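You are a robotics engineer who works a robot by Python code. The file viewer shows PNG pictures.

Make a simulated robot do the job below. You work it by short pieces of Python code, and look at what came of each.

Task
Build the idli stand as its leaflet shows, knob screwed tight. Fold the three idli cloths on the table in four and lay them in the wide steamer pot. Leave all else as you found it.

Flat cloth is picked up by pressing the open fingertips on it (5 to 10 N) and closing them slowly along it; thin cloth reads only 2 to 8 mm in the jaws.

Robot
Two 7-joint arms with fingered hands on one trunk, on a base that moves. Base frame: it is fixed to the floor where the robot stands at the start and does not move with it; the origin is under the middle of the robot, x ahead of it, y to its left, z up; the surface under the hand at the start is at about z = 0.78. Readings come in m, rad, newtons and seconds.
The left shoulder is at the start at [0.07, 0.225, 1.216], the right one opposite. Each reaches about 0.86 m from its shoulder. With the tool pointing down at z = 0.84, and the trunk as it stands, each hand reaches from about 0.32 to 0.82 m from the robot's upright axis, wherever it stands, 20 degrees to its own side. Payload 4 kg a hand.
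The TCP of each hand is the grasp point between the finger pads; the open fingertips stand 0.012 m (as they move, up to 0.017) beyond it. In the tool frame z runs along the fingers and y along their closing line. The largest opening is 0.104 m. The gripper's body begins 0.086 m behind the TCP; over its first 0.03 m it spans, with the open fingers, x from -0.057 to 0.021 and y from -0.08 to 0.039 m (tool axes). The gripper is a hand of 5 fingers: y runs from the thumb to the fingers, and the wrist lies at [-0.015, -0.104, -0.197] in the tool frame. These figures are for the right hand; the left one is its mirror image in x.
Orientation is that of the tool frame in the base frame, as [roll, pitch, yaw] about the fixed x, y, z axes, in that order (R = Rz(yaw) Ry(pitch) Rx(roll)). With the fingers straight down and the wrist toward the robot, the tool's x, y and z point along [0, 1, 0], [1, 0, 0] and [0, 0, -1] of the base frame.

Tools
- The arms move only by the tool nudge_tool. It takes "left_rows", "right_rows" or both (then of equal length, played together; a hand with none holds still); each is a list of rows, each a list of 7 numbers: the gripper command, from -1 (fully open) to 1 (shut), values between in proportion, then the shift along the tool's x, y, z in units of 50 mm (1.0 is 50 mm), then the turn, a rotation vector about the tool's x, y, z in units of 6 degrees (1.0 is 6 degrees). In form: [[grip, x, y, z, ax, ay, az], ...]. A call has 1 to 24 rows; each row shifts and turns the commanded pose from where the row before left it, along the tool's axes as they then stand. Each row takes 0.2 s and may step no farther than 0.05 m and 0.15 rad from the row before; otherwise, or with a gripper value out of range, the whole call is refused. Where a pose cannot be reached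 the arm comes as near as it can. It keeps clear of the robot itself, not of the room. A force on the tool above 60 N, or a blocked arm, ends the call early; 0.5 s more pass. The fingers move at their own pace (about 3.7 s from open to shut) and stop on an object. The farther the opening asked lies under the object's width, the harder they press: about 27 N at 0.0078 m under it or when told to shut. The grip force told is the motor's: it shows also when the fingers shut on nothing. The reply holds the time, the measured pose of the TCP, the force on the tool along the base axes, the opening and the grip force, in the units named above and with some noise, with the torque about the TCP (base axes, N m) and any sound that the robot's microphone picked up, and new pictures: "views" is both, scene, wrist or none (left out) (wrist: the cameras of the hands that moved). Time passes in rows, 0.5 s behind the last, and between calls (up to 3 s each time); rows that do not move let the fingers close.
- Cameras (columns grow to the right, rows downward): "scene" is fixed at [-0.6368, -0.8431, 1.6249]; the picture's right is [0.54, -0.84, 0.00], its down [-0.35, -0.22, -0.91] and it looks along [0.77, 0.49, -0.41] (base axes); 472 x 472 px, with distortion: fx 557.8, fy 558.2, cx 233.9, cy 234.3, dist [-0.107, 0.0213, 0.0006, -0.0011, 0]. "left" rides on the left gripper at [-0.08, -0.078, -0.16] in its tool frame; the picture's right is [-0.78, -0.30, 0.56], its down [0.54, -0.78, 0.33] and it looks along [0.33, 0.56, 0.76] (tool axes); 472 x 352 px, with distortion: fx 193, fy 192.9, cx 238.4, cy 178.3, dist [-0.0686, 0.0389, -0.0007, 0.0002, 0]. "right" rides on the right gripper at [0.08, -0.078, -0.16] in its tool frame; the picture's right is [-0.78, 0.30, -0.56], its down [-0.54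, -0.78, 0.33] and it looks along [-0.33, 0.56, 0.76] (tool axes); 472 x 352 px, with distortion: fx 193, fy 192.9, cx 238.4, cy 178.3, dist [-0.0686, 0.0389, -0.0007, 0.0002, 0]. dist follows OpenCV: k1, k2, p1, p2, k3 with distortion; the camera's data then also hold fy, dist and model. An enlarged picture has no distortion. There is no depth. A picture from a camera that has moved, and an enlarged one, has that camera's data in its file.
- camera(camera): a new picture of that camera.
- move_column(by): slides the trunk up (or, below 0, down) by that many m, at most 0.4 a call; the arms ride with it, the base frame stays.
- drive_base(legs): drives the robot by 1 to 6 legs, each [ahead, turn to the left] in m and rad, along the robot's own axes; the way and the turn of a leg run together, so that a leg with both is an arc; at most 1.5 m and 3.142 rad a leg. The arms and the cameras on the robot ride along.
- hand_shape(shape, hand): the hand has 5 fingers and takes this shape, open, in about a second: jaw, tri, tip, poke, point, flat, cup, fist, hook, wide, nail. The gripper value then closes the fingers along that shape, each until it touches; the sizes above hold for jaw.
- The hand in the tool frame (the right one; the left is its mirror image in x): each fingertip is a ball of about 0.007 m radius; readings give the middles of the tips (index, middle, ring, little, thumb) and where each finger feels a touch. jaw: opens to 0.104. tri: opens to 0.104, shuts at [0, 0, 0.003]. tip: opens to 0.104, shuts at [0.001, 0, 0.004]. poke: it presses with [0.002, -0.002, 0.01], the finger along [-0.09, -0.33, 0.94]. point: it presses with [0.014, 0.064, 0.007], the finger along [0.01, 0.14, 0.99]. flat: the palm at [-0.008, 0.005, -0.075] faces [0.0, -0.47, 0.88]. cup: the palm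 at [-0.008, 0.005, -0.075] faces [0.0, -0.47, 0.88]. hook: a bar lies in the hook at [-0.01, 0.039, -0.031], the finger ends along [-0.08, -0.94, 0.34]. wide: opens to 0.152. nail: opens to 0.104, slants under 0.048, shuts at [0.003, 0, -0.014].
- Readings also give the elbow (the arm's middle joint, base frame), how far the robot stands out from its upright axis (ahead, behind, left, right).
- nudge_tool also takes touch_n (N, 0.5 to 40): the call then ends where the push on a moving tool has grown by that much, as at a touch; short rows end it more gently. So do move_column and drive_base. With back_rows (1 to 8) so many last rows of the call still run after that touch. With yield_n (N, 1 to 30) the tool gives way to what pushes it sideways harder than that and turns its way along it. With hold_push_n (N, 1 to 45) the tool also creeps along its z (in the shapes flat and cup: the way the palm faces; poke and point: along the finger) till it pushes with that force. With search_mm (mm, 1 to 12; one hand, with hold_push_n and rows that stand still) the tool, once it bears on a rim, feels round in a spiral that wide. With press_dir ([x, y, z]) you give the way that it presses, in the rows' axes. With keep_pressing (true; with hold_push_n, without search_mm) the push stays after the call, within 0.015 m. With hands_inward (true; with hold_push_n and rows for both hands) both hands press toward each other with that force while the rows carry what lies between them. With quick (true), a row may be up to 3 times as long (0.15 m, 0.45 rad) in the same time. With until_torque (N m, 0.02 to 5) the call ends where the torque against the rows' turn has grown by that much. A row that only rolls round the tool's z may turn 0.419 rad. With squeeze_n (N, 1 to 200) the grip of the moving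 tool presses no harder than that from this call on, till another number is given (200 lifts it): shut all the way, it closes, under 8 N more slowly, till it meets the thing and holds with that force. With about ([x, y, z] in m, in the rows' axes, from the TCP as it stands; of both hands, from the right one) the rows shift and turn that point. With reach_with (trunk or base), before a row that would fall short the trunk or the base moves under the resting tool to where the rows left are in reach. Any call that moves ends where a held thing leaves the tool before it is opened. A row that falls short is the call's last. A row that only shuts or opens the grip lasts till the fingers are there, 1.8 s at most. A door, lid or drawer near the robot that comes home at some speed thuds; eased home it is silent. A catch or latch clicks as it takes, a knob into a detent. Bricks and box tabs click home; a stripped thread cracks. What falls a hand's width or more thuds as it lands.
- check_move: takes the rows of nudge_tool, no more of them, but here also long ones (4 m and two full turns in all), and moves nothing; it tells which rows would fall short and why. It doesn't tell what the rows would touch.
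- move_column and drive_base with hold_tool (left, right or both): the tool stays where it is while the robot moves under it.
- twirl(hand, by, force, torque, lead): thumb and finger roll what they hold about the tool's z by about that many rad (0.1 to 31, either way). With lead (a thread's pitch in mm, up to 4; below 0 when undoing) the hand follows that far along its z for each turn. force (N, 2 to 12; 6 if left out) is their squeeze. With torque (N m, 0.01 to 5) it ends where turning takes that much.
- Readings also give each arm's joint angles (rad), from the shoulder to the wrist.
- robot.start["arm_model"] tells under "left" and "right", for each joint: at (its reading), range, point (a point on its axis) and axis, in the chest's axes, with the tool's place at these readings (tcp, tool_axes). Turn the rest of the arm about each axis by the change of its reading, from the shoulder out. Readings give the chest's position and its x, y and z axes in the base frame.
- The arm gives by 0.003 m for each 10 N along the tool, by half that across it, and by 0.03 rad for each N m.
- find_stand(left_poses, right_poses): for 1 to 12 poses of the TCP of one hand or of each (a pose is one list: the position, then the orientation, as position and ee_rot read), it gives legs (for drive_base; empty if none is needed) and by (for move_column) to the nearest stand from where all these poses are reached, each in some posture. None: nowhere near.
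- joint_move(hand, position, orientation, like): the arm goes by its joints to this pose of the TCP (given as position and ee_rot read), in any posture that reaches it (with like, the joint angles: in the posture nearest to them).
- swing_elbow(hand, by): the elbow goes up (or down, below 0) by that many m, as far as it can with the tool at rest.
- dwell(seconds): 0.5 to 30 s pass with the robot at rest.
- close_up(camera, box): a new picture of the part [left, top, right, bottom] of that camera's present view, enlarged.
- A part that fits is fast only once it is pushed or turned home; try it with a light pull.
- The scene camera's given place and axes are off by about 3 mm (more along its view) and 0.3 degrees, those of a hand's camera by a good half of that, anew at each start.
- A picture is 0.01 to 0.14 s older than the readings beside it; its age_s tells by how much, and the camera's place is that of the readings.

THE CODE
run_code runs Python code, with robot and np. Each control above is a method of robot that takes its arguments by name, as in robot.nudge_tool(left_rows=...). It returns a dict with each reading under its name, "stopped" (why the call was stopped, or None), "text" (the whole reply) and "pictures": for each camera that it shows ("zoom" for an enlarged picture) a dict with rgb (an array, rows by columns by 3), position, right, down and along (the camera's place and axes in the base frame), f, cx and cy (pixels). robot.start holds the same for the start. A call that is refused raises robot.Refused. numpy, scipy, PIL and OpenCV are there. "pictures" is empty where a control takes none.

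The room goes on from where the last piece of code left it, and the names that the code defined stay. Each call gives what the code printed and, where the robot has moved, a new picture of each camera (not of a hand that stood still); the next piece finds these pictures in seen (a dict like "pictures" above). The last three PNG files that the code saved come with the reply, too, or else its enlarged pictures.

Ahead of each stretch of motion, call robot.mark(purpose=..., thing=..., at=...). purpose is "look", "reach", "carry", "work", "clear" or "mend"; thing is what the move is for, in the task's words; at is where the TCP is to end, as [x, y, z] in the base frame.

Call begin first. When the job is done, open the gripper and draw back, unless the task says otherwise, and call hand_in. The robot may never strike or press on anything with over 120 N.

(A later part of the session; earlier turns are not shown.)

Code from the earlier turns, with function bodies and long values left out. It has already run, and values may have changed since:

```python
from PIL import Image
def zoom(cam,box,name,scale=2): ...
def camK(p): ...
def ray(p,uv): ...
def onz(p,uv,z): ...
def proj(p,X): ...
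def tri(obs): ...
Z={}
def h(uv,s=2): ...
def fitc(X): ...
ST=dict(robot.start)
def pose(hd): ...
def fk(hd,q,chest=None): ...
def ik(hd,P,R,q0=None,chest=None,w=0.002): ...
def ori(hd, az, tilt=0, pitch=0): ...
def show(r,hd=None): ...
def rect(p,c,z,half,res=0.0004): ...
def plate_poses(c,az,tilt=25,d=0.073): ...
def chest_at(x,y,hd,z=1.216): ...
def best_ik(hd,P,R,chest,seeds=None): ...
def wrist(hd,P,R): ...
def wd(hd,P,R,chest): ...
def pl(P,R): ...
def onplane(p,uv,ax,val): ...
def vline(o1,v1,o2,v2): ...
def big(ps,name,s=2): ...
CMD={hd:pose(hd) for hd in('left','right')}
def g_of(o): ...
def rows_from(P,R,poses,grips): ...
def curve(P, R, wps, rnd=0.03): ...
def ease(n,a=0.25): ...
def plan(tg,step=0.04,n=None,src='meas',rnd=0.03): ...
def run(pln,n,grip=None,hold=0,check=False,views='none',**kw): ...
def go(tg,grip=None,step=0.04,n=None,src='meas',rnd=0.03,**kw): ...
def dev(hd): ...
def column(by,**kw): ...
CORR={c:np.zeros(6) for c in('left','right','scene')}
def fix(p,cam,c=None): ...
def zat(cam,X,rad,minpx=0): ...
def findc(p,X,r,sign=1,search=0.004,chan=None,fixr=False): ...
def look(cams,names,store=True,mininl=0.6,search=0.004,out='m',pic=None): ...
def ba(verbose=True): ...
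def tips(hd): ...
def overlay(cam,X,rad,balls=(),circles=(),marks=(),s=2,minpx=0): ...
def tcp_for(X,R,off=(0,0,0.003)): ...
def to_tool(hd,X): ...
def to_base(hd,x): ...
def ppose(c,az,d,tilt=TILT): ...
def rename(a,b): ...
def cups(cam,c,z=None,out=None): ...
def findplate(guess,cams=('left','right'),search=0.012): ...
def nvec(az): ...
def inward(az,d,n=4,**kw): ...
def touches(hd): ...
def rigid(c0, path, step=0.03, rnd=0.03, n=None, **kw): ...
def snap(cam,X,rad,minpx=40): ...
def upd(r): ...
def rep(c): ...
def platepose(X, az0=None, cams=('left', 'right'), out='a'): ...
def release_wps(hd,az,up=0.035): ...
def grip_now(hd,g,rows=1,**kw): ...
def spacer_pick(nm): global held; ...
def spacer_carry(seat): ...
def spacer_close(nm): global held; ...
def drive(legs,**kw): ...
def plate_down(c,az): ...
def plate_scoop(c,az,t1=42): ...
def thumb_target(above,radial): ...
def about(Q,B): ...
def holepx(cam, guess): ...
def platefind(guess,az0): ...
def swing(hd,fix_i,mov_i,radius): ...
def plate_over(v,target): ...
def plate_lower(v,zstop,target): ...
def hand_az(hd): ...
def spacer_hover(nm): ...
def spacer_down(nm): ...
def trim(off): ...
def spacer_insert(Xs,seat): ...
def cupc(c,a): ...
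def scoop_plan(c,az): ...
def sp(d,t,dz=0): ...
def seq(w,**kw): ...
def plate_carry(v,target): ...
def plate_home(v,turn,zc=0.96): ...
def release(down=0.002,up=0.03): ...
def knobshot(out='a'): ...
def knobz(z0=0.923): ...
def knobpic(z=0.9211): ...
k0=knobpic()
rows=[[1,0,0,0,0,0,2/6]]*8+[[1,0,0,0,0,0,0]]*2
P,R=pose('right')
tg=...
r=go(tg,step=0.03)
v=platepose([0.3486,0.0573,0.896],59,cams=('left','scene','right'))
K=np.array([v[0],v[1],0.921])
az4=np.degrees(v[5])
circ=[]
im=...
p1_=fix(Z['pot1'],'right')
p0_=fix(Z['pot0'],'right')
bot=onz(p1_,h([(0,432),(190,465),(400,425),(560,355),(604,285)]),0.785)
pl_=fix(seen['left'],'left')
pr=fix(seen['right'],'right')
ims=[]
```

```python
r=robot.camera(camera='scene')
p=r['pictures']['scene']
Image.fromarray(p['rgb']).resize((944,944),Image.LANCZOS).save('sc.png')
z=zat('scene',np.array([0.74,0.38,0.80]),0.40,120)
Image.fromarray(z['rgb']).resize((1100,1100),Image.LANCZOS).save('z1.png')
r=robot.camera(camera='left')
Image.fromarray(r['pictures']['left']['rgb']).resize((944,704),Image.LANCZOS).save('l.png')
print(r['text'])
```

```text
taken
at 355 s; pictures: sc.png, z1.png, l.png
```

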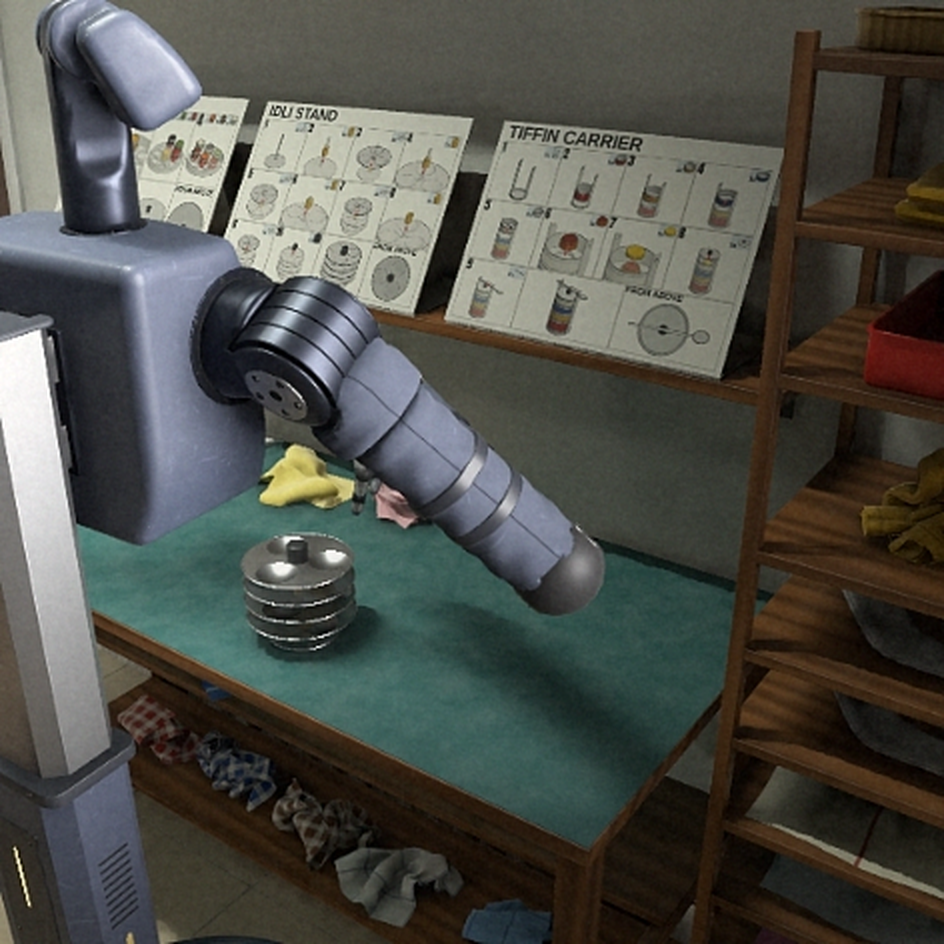

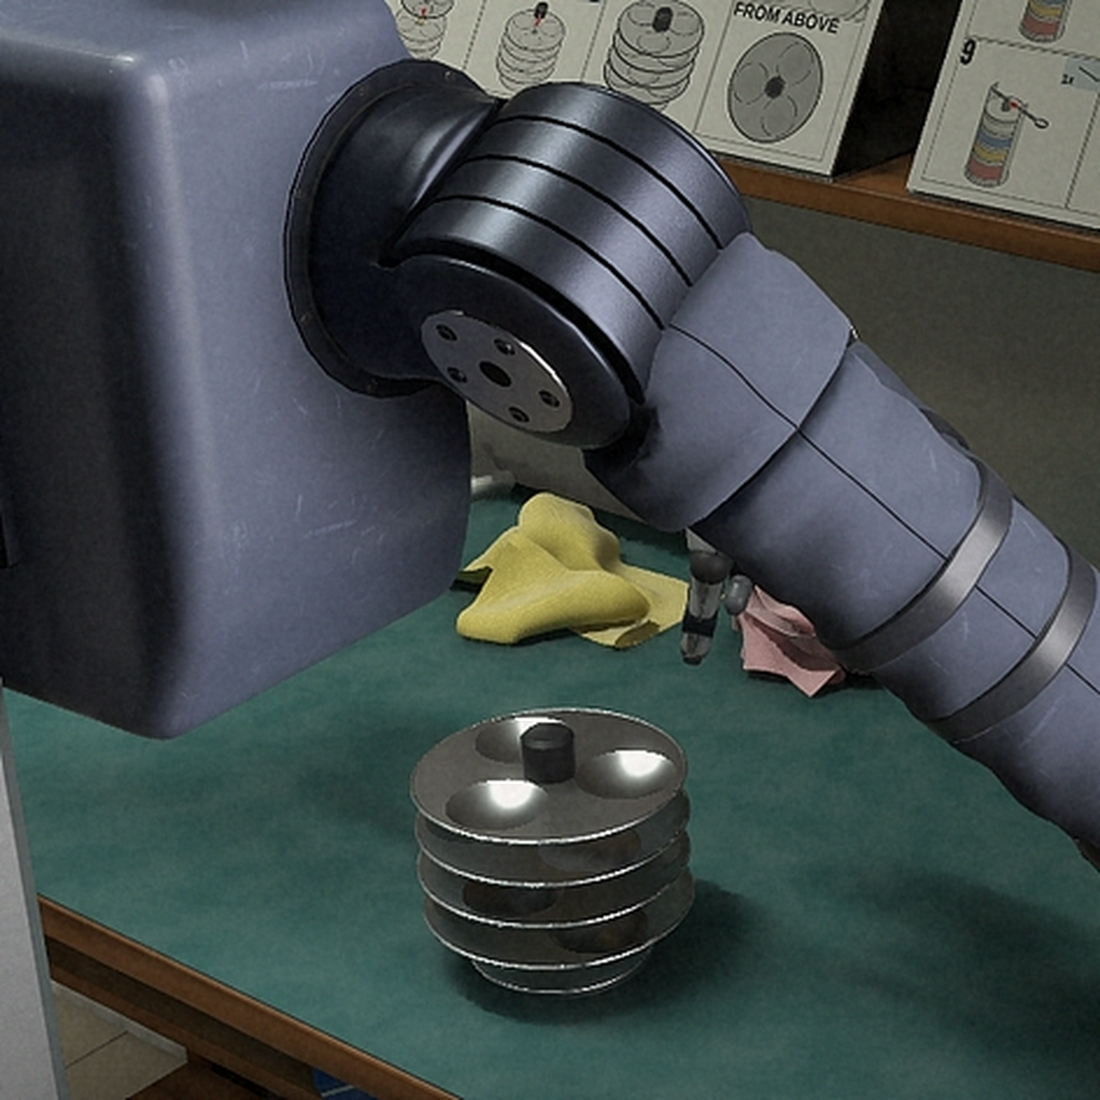

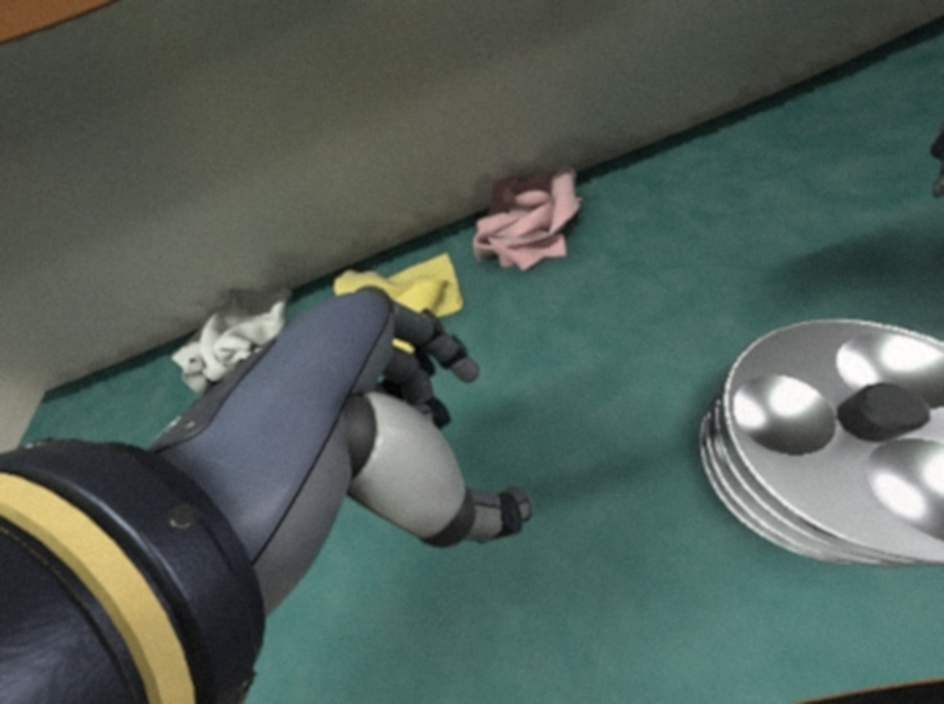

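```python
print(ST['text'])
ps=[zat('right',np.array([0.75,0.14,0.80]),0.13,60),zat('right',np.array([0.72,0.37,0.80]),0.14,60),zat('right',np.array([0.78,0.62,0.80]),0.15,50),zat('left',np.array([0.75,0.14,0.80]),0.13,60)]
big([p for p in ps if p is not None],'cl',1)
```

```text
time_s: 355.4
left_position: [0.3994, 0.2699, 0.9902]
left_ee_rot: [3.14, 0.349, 1.567]
left_contact_force: [-1.9, -0.6, -1.3]
left_torque: [-0.25, -0.53, 0.05]
left_opening: 0.0601
left_finger_force: 0.0
left_shape: tip
left_fingertips: [[0.0004, 0.0386, 0.0042], [0.0088, -0.0042, -0.0473], [0.0248, -0.007, -0.0552], [0.036, -0.0083, -0.062], [0.0001, -0.038, 0.0022]]
left_joint angles: [0.068, 1.478, -0.6, 2.302, 0.672, -0.618, 1.227]
left_elbow: [0.084, 0.553, 1.276]
right_position: [0.3996, -0.0195, 0.9904]
right_ee_rot: [3.14, -0.26, 2.009]
right_contact_force: [-0.6, -1.3, -1.9]
right_torque: [0.39, 0.19, -0.08]
right_opening: 0.0495
right_finger_force: 0.1
right_shape: tri
right_fingertips: [[0.0093, 0.0322, 0.0038], [-0.0089, 0.0316, 0.0039], [-0.0248, -0.0066, -0.0549], [-0.036, -0.0075, -0.0619], [0.0001, -0.0328, 0.003]]
right_joint angles: [0.529, 0.609, -0.967, 2.251, 0.527, -1.311, 0.881]
right_elbow: [0.225, -0.398, 1.08]
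left joints allow a turn about the tool's z of: [0.175, -2.094]
right joints allow a turn about the tool's z of: [0.873, -4.014]
trunk travel left (down, up): [-0.811, 0.129]
robot x, y, heading: [-0.0019, 0.0018, 0.011]
stands out: [0.47, 0.27, 0.62, 0.48]
chest position: [0.0001, 0.0001, 1.3164]
chest axes: [[0.9999, 0.0104, 0.0], [-0.0104, 0.9999, -0.0001], [0.0, 0.0001, 1.0]]
at 355 s; pictures: cl.png
```

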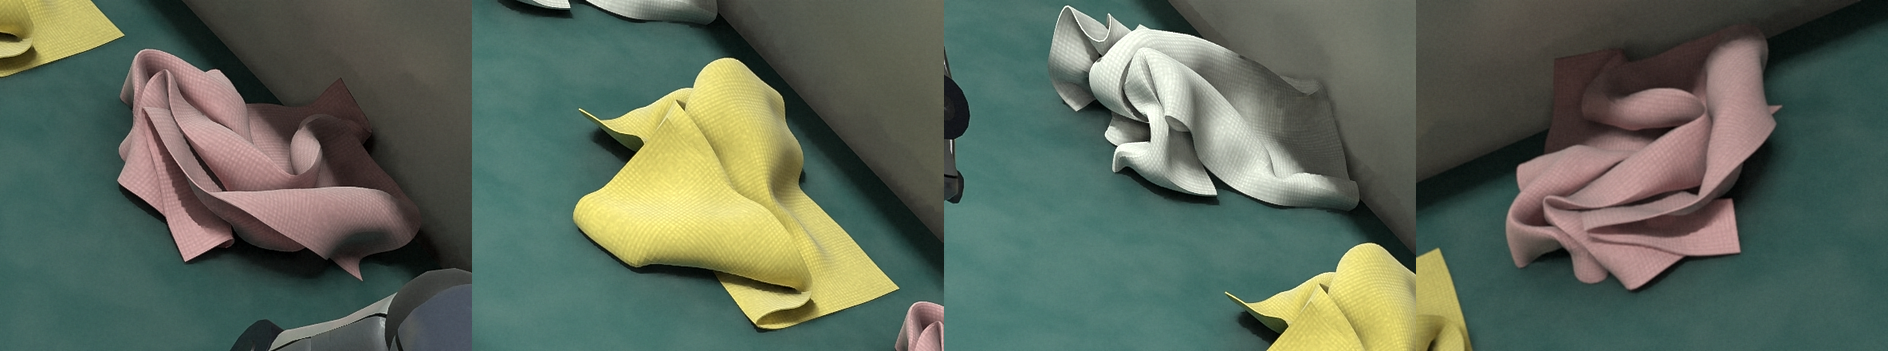

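```python
r=robot.camera(camera='right'); pr=r['pictures']['right']
Image.fromarray(pr['rgb']).resize((1416,1056),Image.LANCZOS).save('r.png')
z=zoom('left',[0,120,140,260],'lz')
z=zoom('scene',[0,0,140,180],'sz')
import os,glob
print(sorted(glob.glob('*.png'),key=os.path.getmtime)[:60])
print(robot.start['pictures'].keys())
```

```text
['x.png', 'y.png', 'n.png', 'd.png', 'mleft.png', 'mright.png', 'm.png', 'a.png', 'b.png', 'c.png', 'sc.png', 'z1.png', 'l.png', 'cl.png', 'r.png', 'lz.png', 'sz.png']
dict_keys(['scene', 'right', 'left'])
at 355 s; pictures: r.png, lz.png, sz.png
```

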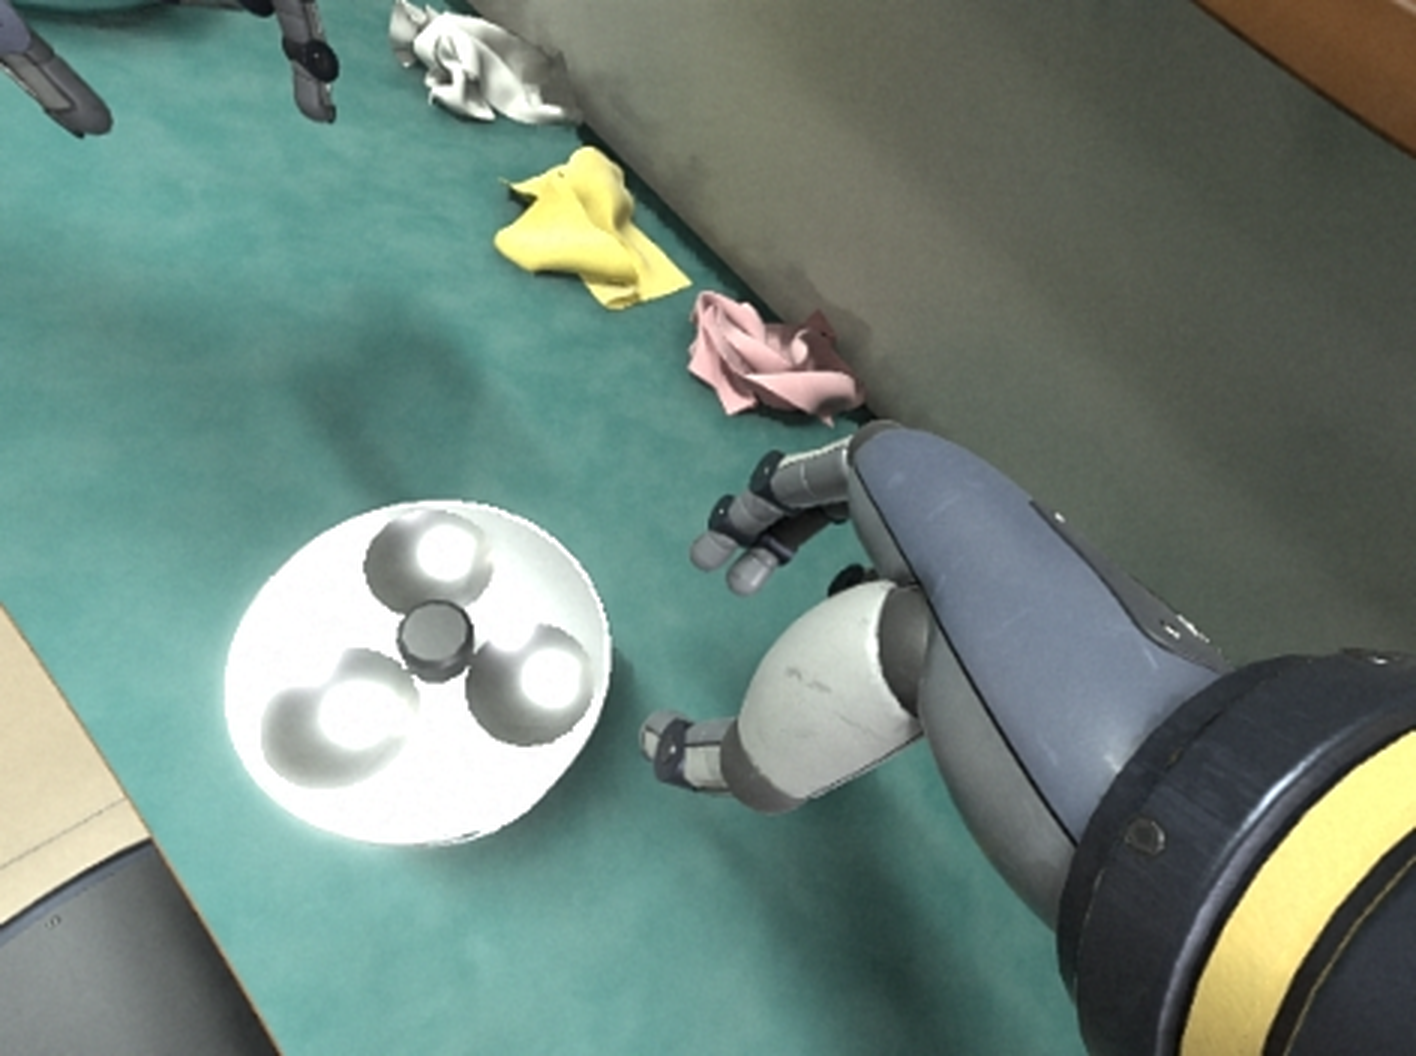

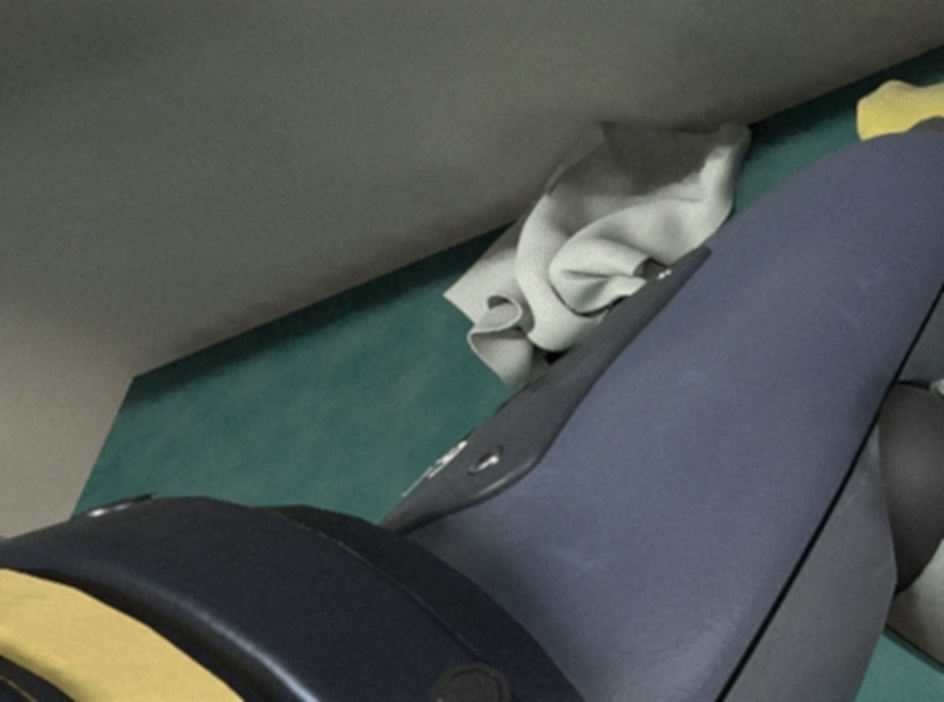

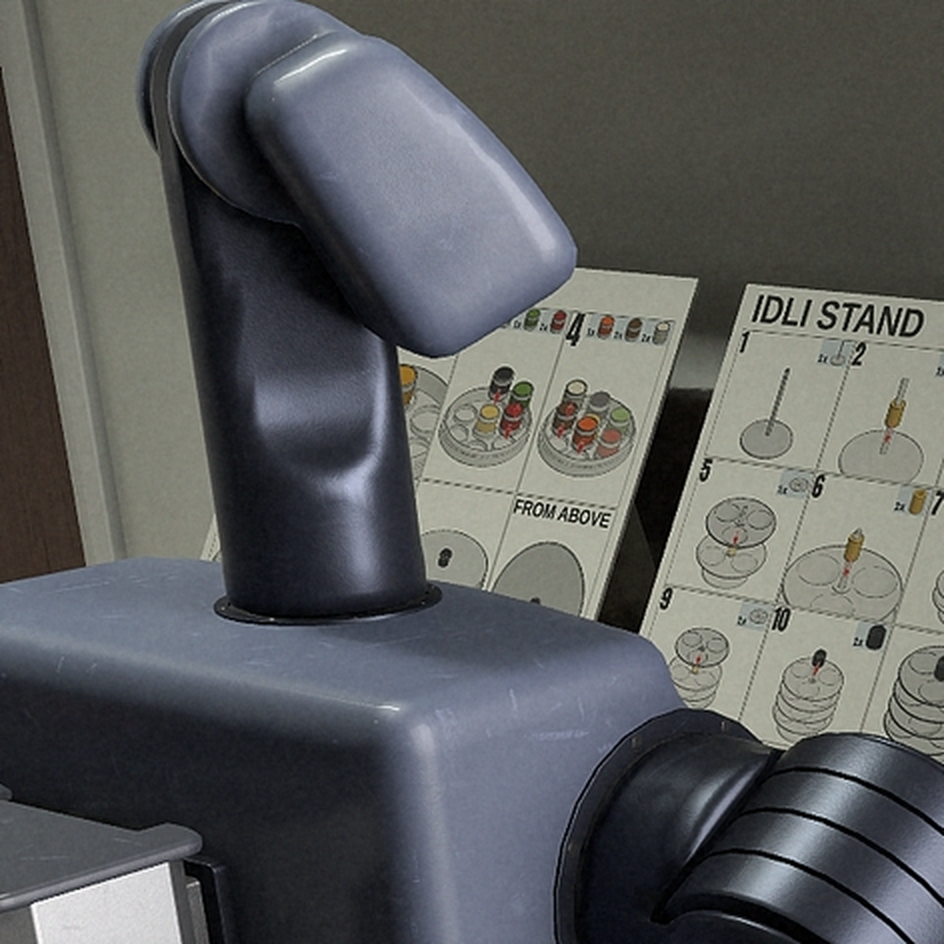

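```python
PK0={c:zat(c,np.array([0.75,0.14,0.80]),0.13,60) for c in ('left','right','scene')}
YK0={c:zat(c,np.array([0.72,0.37,0.80]),0.14,60) for c in ('left','right','scene')}
WK0={c:zat(c,np.array([0.78,0.62,0.80]),0.15,50) for c in ('left','right','scene')}
robot.mark(purpose='reach',thing='idli cloths',at=[0.42,0.41,0.99])
h0=0.011; h1=np.radians(87.4)
r=drive([[0,h1-h0],[0.45,0],[0,np.radians(-2.8)-h1]])
print(r['text'])
```

```text
base [0.0202, 0.4468, -0.05] None
time_s: 365.8
left_position: [0.4346, 0.6901, 0.9897]
left_ee_rot: [3.138, 0.351, 1.507]
left_contact_force: [-2.3, -0.6, 1.3]
left_torque: [-0.12, -0.43, 0.02]
left_opening: 0.0601
left_finger_force: 0.0
left_shape: tip
left_fingertips: [[0.0004, 0.0386, 0.0042], [0.0088, -0.0042, -0.0473], [0.0248, -0.007, -0.0552], [0.036, -0.0083, -0.062], [0.0001, -0.038, 0.0022]]
left_joint angles: [0.068, 1.475, -0.6, 2.3, 0.672, -0.616, 1.227]
left_elbow: [0.136, 0.992, 1.275]
right_position: [0.4178, 0.401, 0.9898]
right_ee_rot: [-3.141, -0.258, 1.941]
right_contact_force: [0.7, -1.5, -0.2]
right_torque: [0.42, 0.01, 0.16]
right_opening: 0.0495
right_finger_force: 0.1
right_shape: tri
right_fingertips: [[0.0093, 0.0322, 0.0038], [-0.0089, 0.0316, 0.0039], [-0.0248, -0.0066, -0.0549], [-0.036, -0.0075, -0.0619], [0.0001, -0.0328, 0.003]]
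right_joint angles: [0.525, 0.607, -0.967, 2.251, 0.518, -1.316, 0.888]
right_elbow: [0.22, 0.034, 1.08]
trunk travel left (down, up): [-0.811, 0.129]
robot x, y, heading: [0.0202, 0.4468, -0.05]
stands out: [0.47, 0.27, 0.62, 0.48]
chest position: [0.0194, 0.4448, 1.3164]
chest axes: [[0.9988, -0.0489, -0.0001], [0.0489, 0.9988, -0.0004], [0.0001, 0.0004, 1.0]]
at 366 s; pictures: scene, right, left, 1038_zoom.png, 1040_zoom.png, 1042_zoom.png
```

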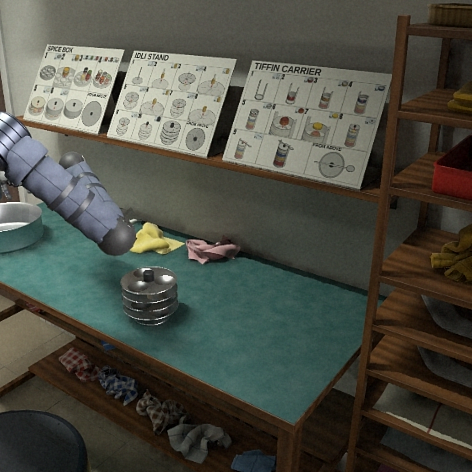

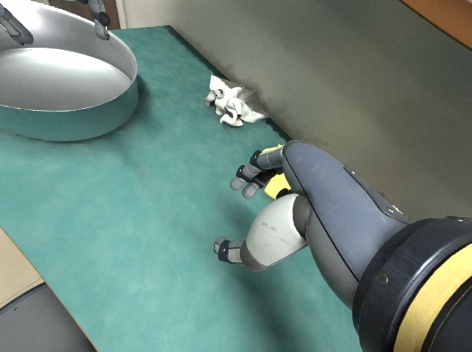

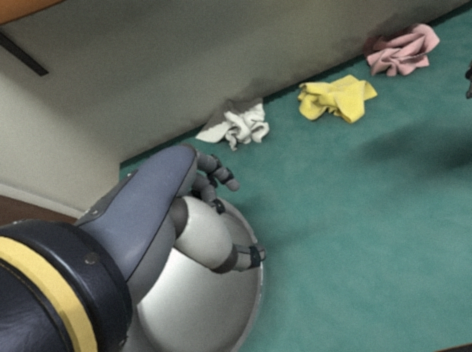

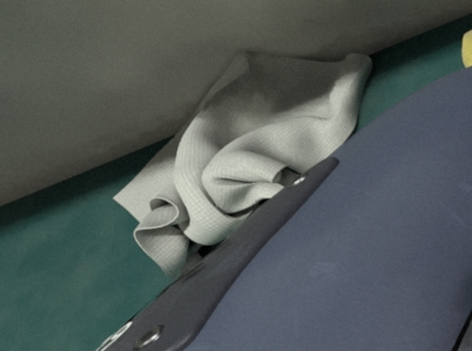

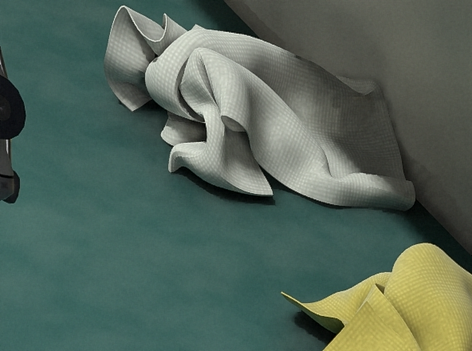

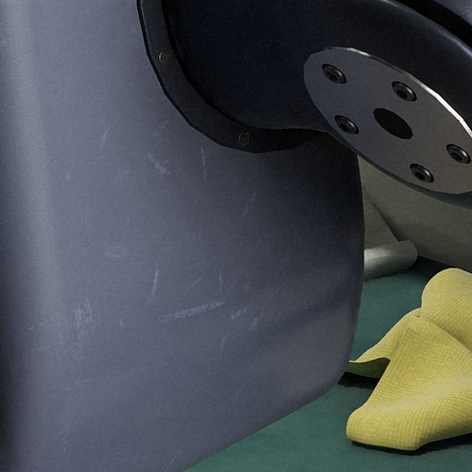

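```python
YK1={c:zat(c,np.array([0.72,0.37,0.80]),0.14,60) for c in ('left','scene')}
PK1={c:zat(c,np.array([0.75,0.14,0.80]),0.13,60) for c in ('left','scene')}
WK1={c:zat(c,np.array([0.78,0.62,0.80]),0.15,60) for c in ('left','right')}
big([YK0['right'],YK1['left']],'a',2)
big([YK0['scene'],YK1['scene']],'b',2)
big([WK1['left'],WK1['right']],'c',2)
```

```text
at 366 s; pictures: a.png, b.png, c.png
```

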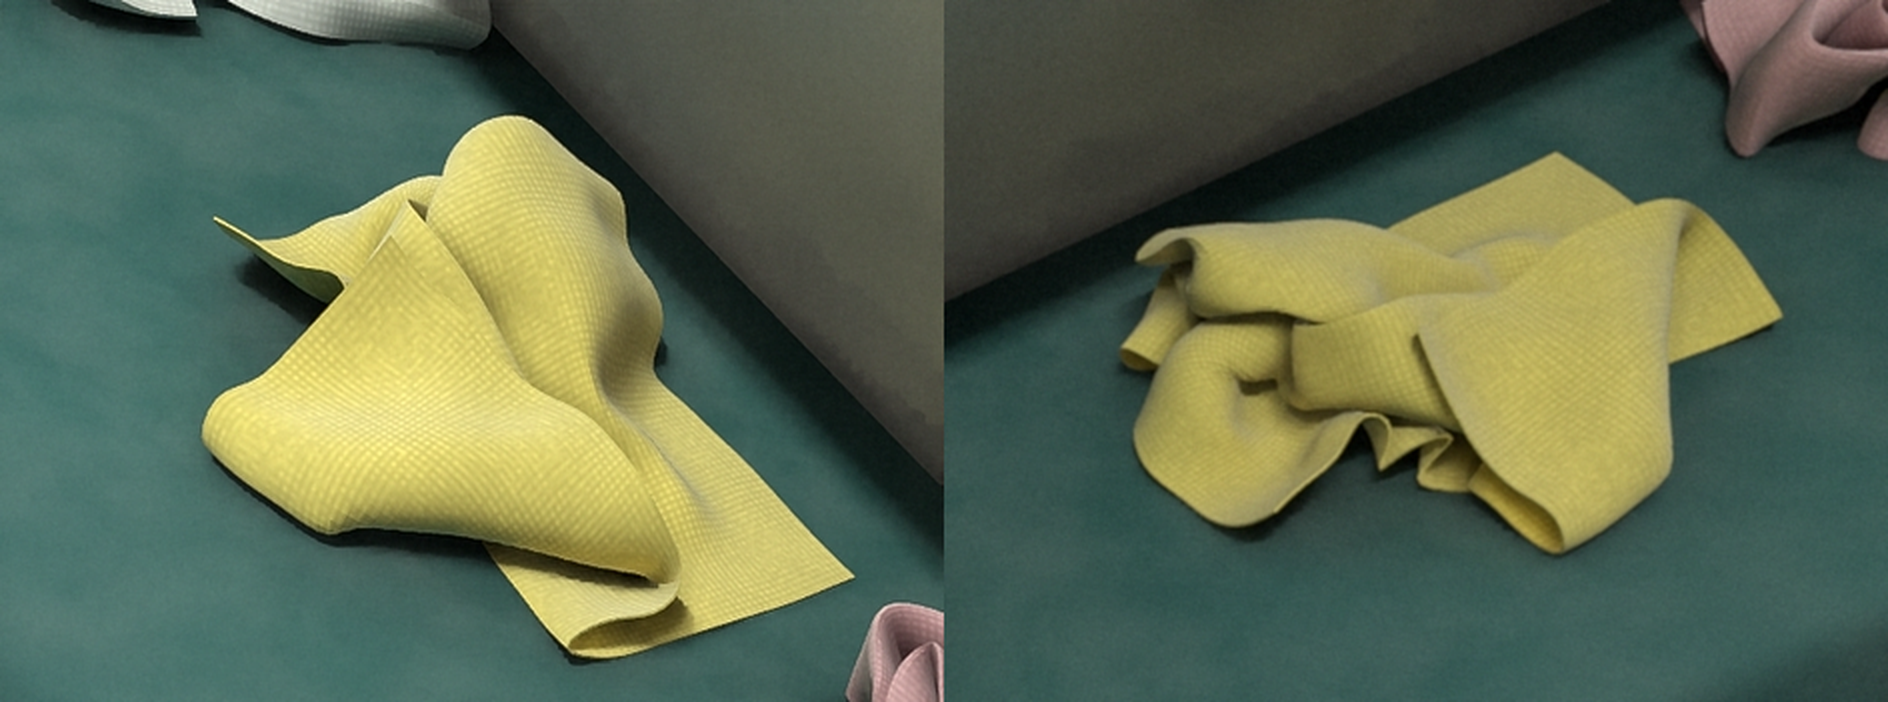

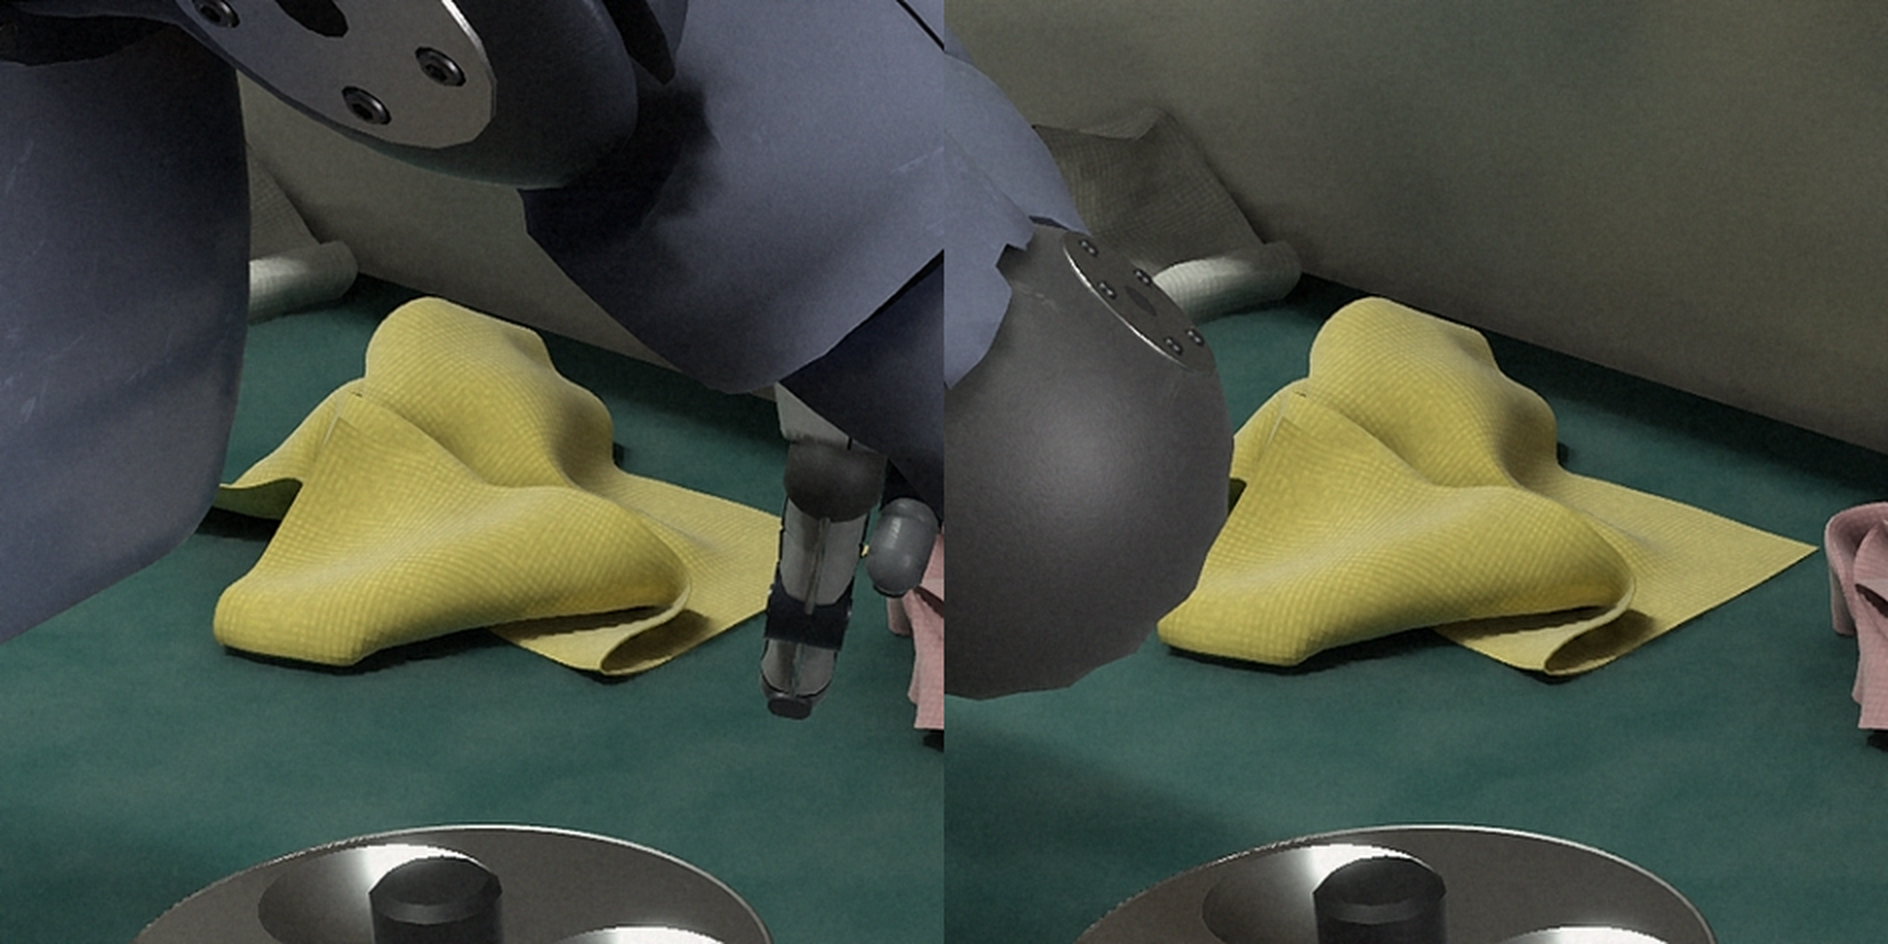

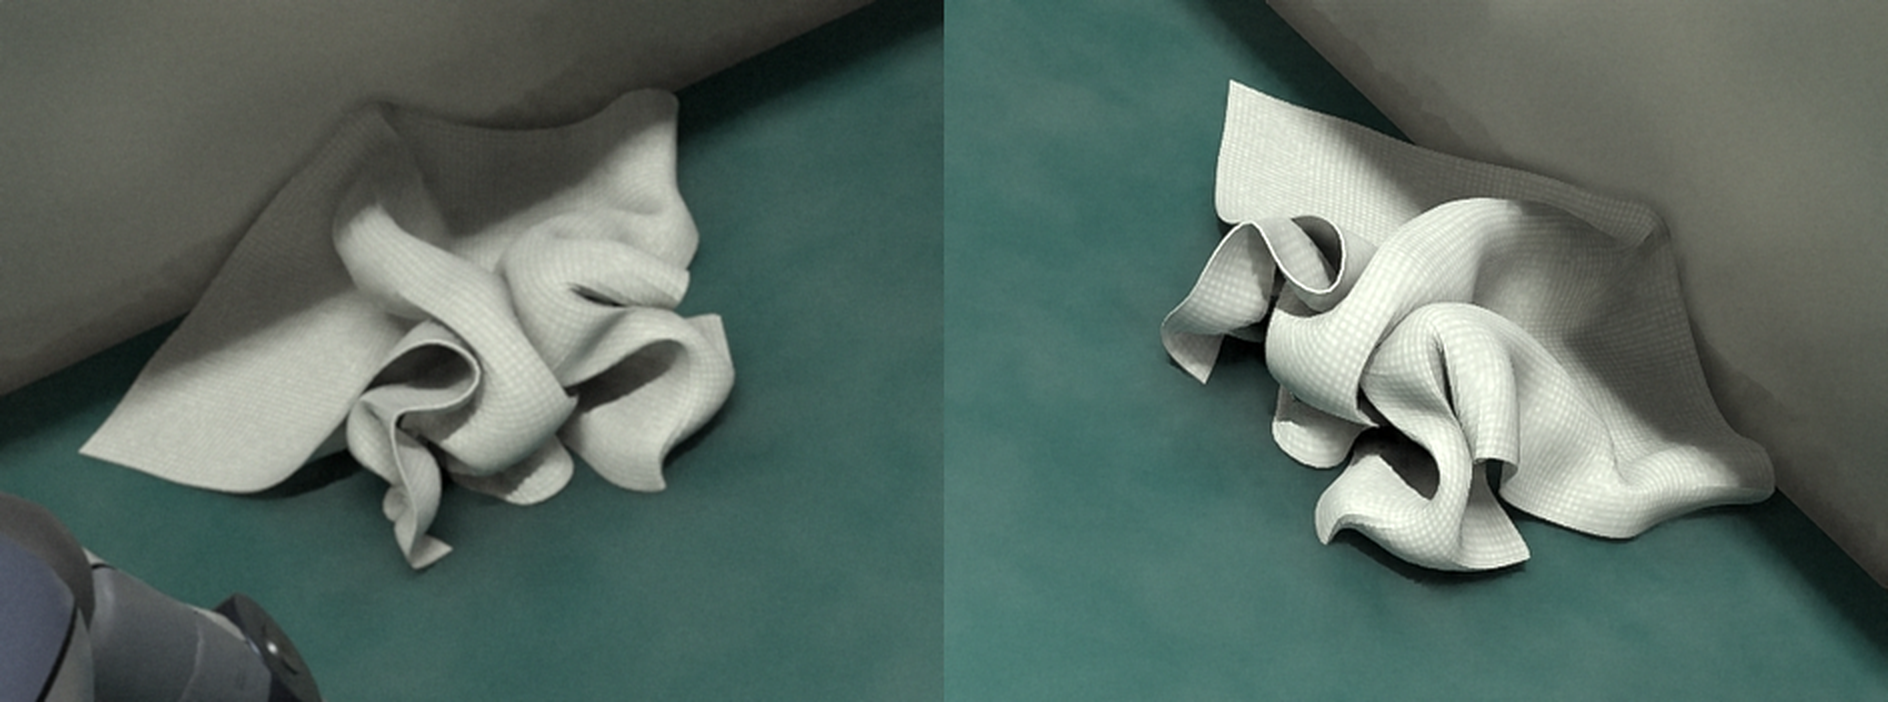

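```python
print(CORR.keys())
def H2(u,v,s=2): return ((np.array([u,v],float)+0.5)/s-0.5)
def F(p,cam): return fix(p,cam) if cam in CORR else p
a,b,c=F(YK0['right'],'right'),F(YK1['left'],'left'),F(YK1['scene'],'scene')
for nm,ua,ub,uc in [('C1',(853,577),(612,152),(872,548)),('C3',(390,237),(476,333),(339,418)),('foldtip',(572,650),(838,316),(603,670)),('left',(205,430),(616,550),(215,630))]:
    print(nm,tri([(a,H2(*ua)),(b,H2(*ub)),(c,H2(*uc))]), tri([(a,H2(*ua)),(b,H2(*ub))]))
print('C2',tri([(a,H2(215,217)),(b,H2(1275-944,512))]))
a,b=F(WK1['left'],'left'),F(WK1['right'],'right')
for nm,ua,ub in [('W1',(80,452),(1231-944,80)),('W2',(452,549),(1204-944,383)),('W3',(720,315),(1529-944,559)),('W3b',(663,489),(1326-944,544)),('top',(378,100),(1660-944,212))]:
    print(nm,tri([(a,H2(*ua)),(b,H2(*ub))]))
big([PK0['left'],PK0['right']],'a',2); big([PK1['left'],PK1['scene']],'b',2)
```

```text
dict_keys(['left', 'right', 'scene'])
C1 (array([0.7733, 0.2612, 0.7815]), [[-0.3, -0.3], [0.1, 0.3], [0.5, -0.2]]) (array([0.7735, 0.261 , 0.7815]), [[0.1, -0.1], [0.0, 0.1]])
C3 (array([0.6821, 0.3866, 0.8273]), [[-0.9, 1.0], [-0.5, -2.4], [-0.5, 1.0]]) (array([0.6819, 0.3867, 0.827 ]), [[-1.3, 1.5], [-0.5, -1.8]])
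foldtip (array([0.6593, 0.2708, 0.7858]), [[-0.8, 0.3], [-0.2, -0.7], [0.3, 0.2]]) (array([0.6595, 0.2707, 0.7857]), [[-0.5, 0.5], [-0.2, -0.7]])
left (array([0.6166, 0.3797, 0.7872]), [[-1.3, 1.4], [-0.7, -2.2], [-0.4, 0.3]]) (array([0.6165, 0.3798, 0.7871]), [[-1.6, 1.4], [-0.7, -1.9]])
C2 (array([0.6662, 0.4419, 0.7998]), [[-0.6, 0.6], [-0.3, -0.7]])
W1 (array([0.8174, 0.7491, 0.7821]), [[-0.1, -0.2], [-0.1, 0.2]])
W2 (array([0.7038, 0.6525, 0.7819]), [[-0.0, -0.0], [-0.0, 0.0]])
W3 (array([0.736 , 0.5463, 0.788 ]), [[0.2, 0.5], [0.4, -0.4]])
W3b (array([0.6901, 0.5886, 0.7805]), [[-0.1, -0.4], [-0.3, 0.3]])
top (array([0.8649, 0.6066, 0.8203]), [[-0.2, -0.6], [-0.4, 0.5]])
at 366 s; pictures: a.png, b.png
```

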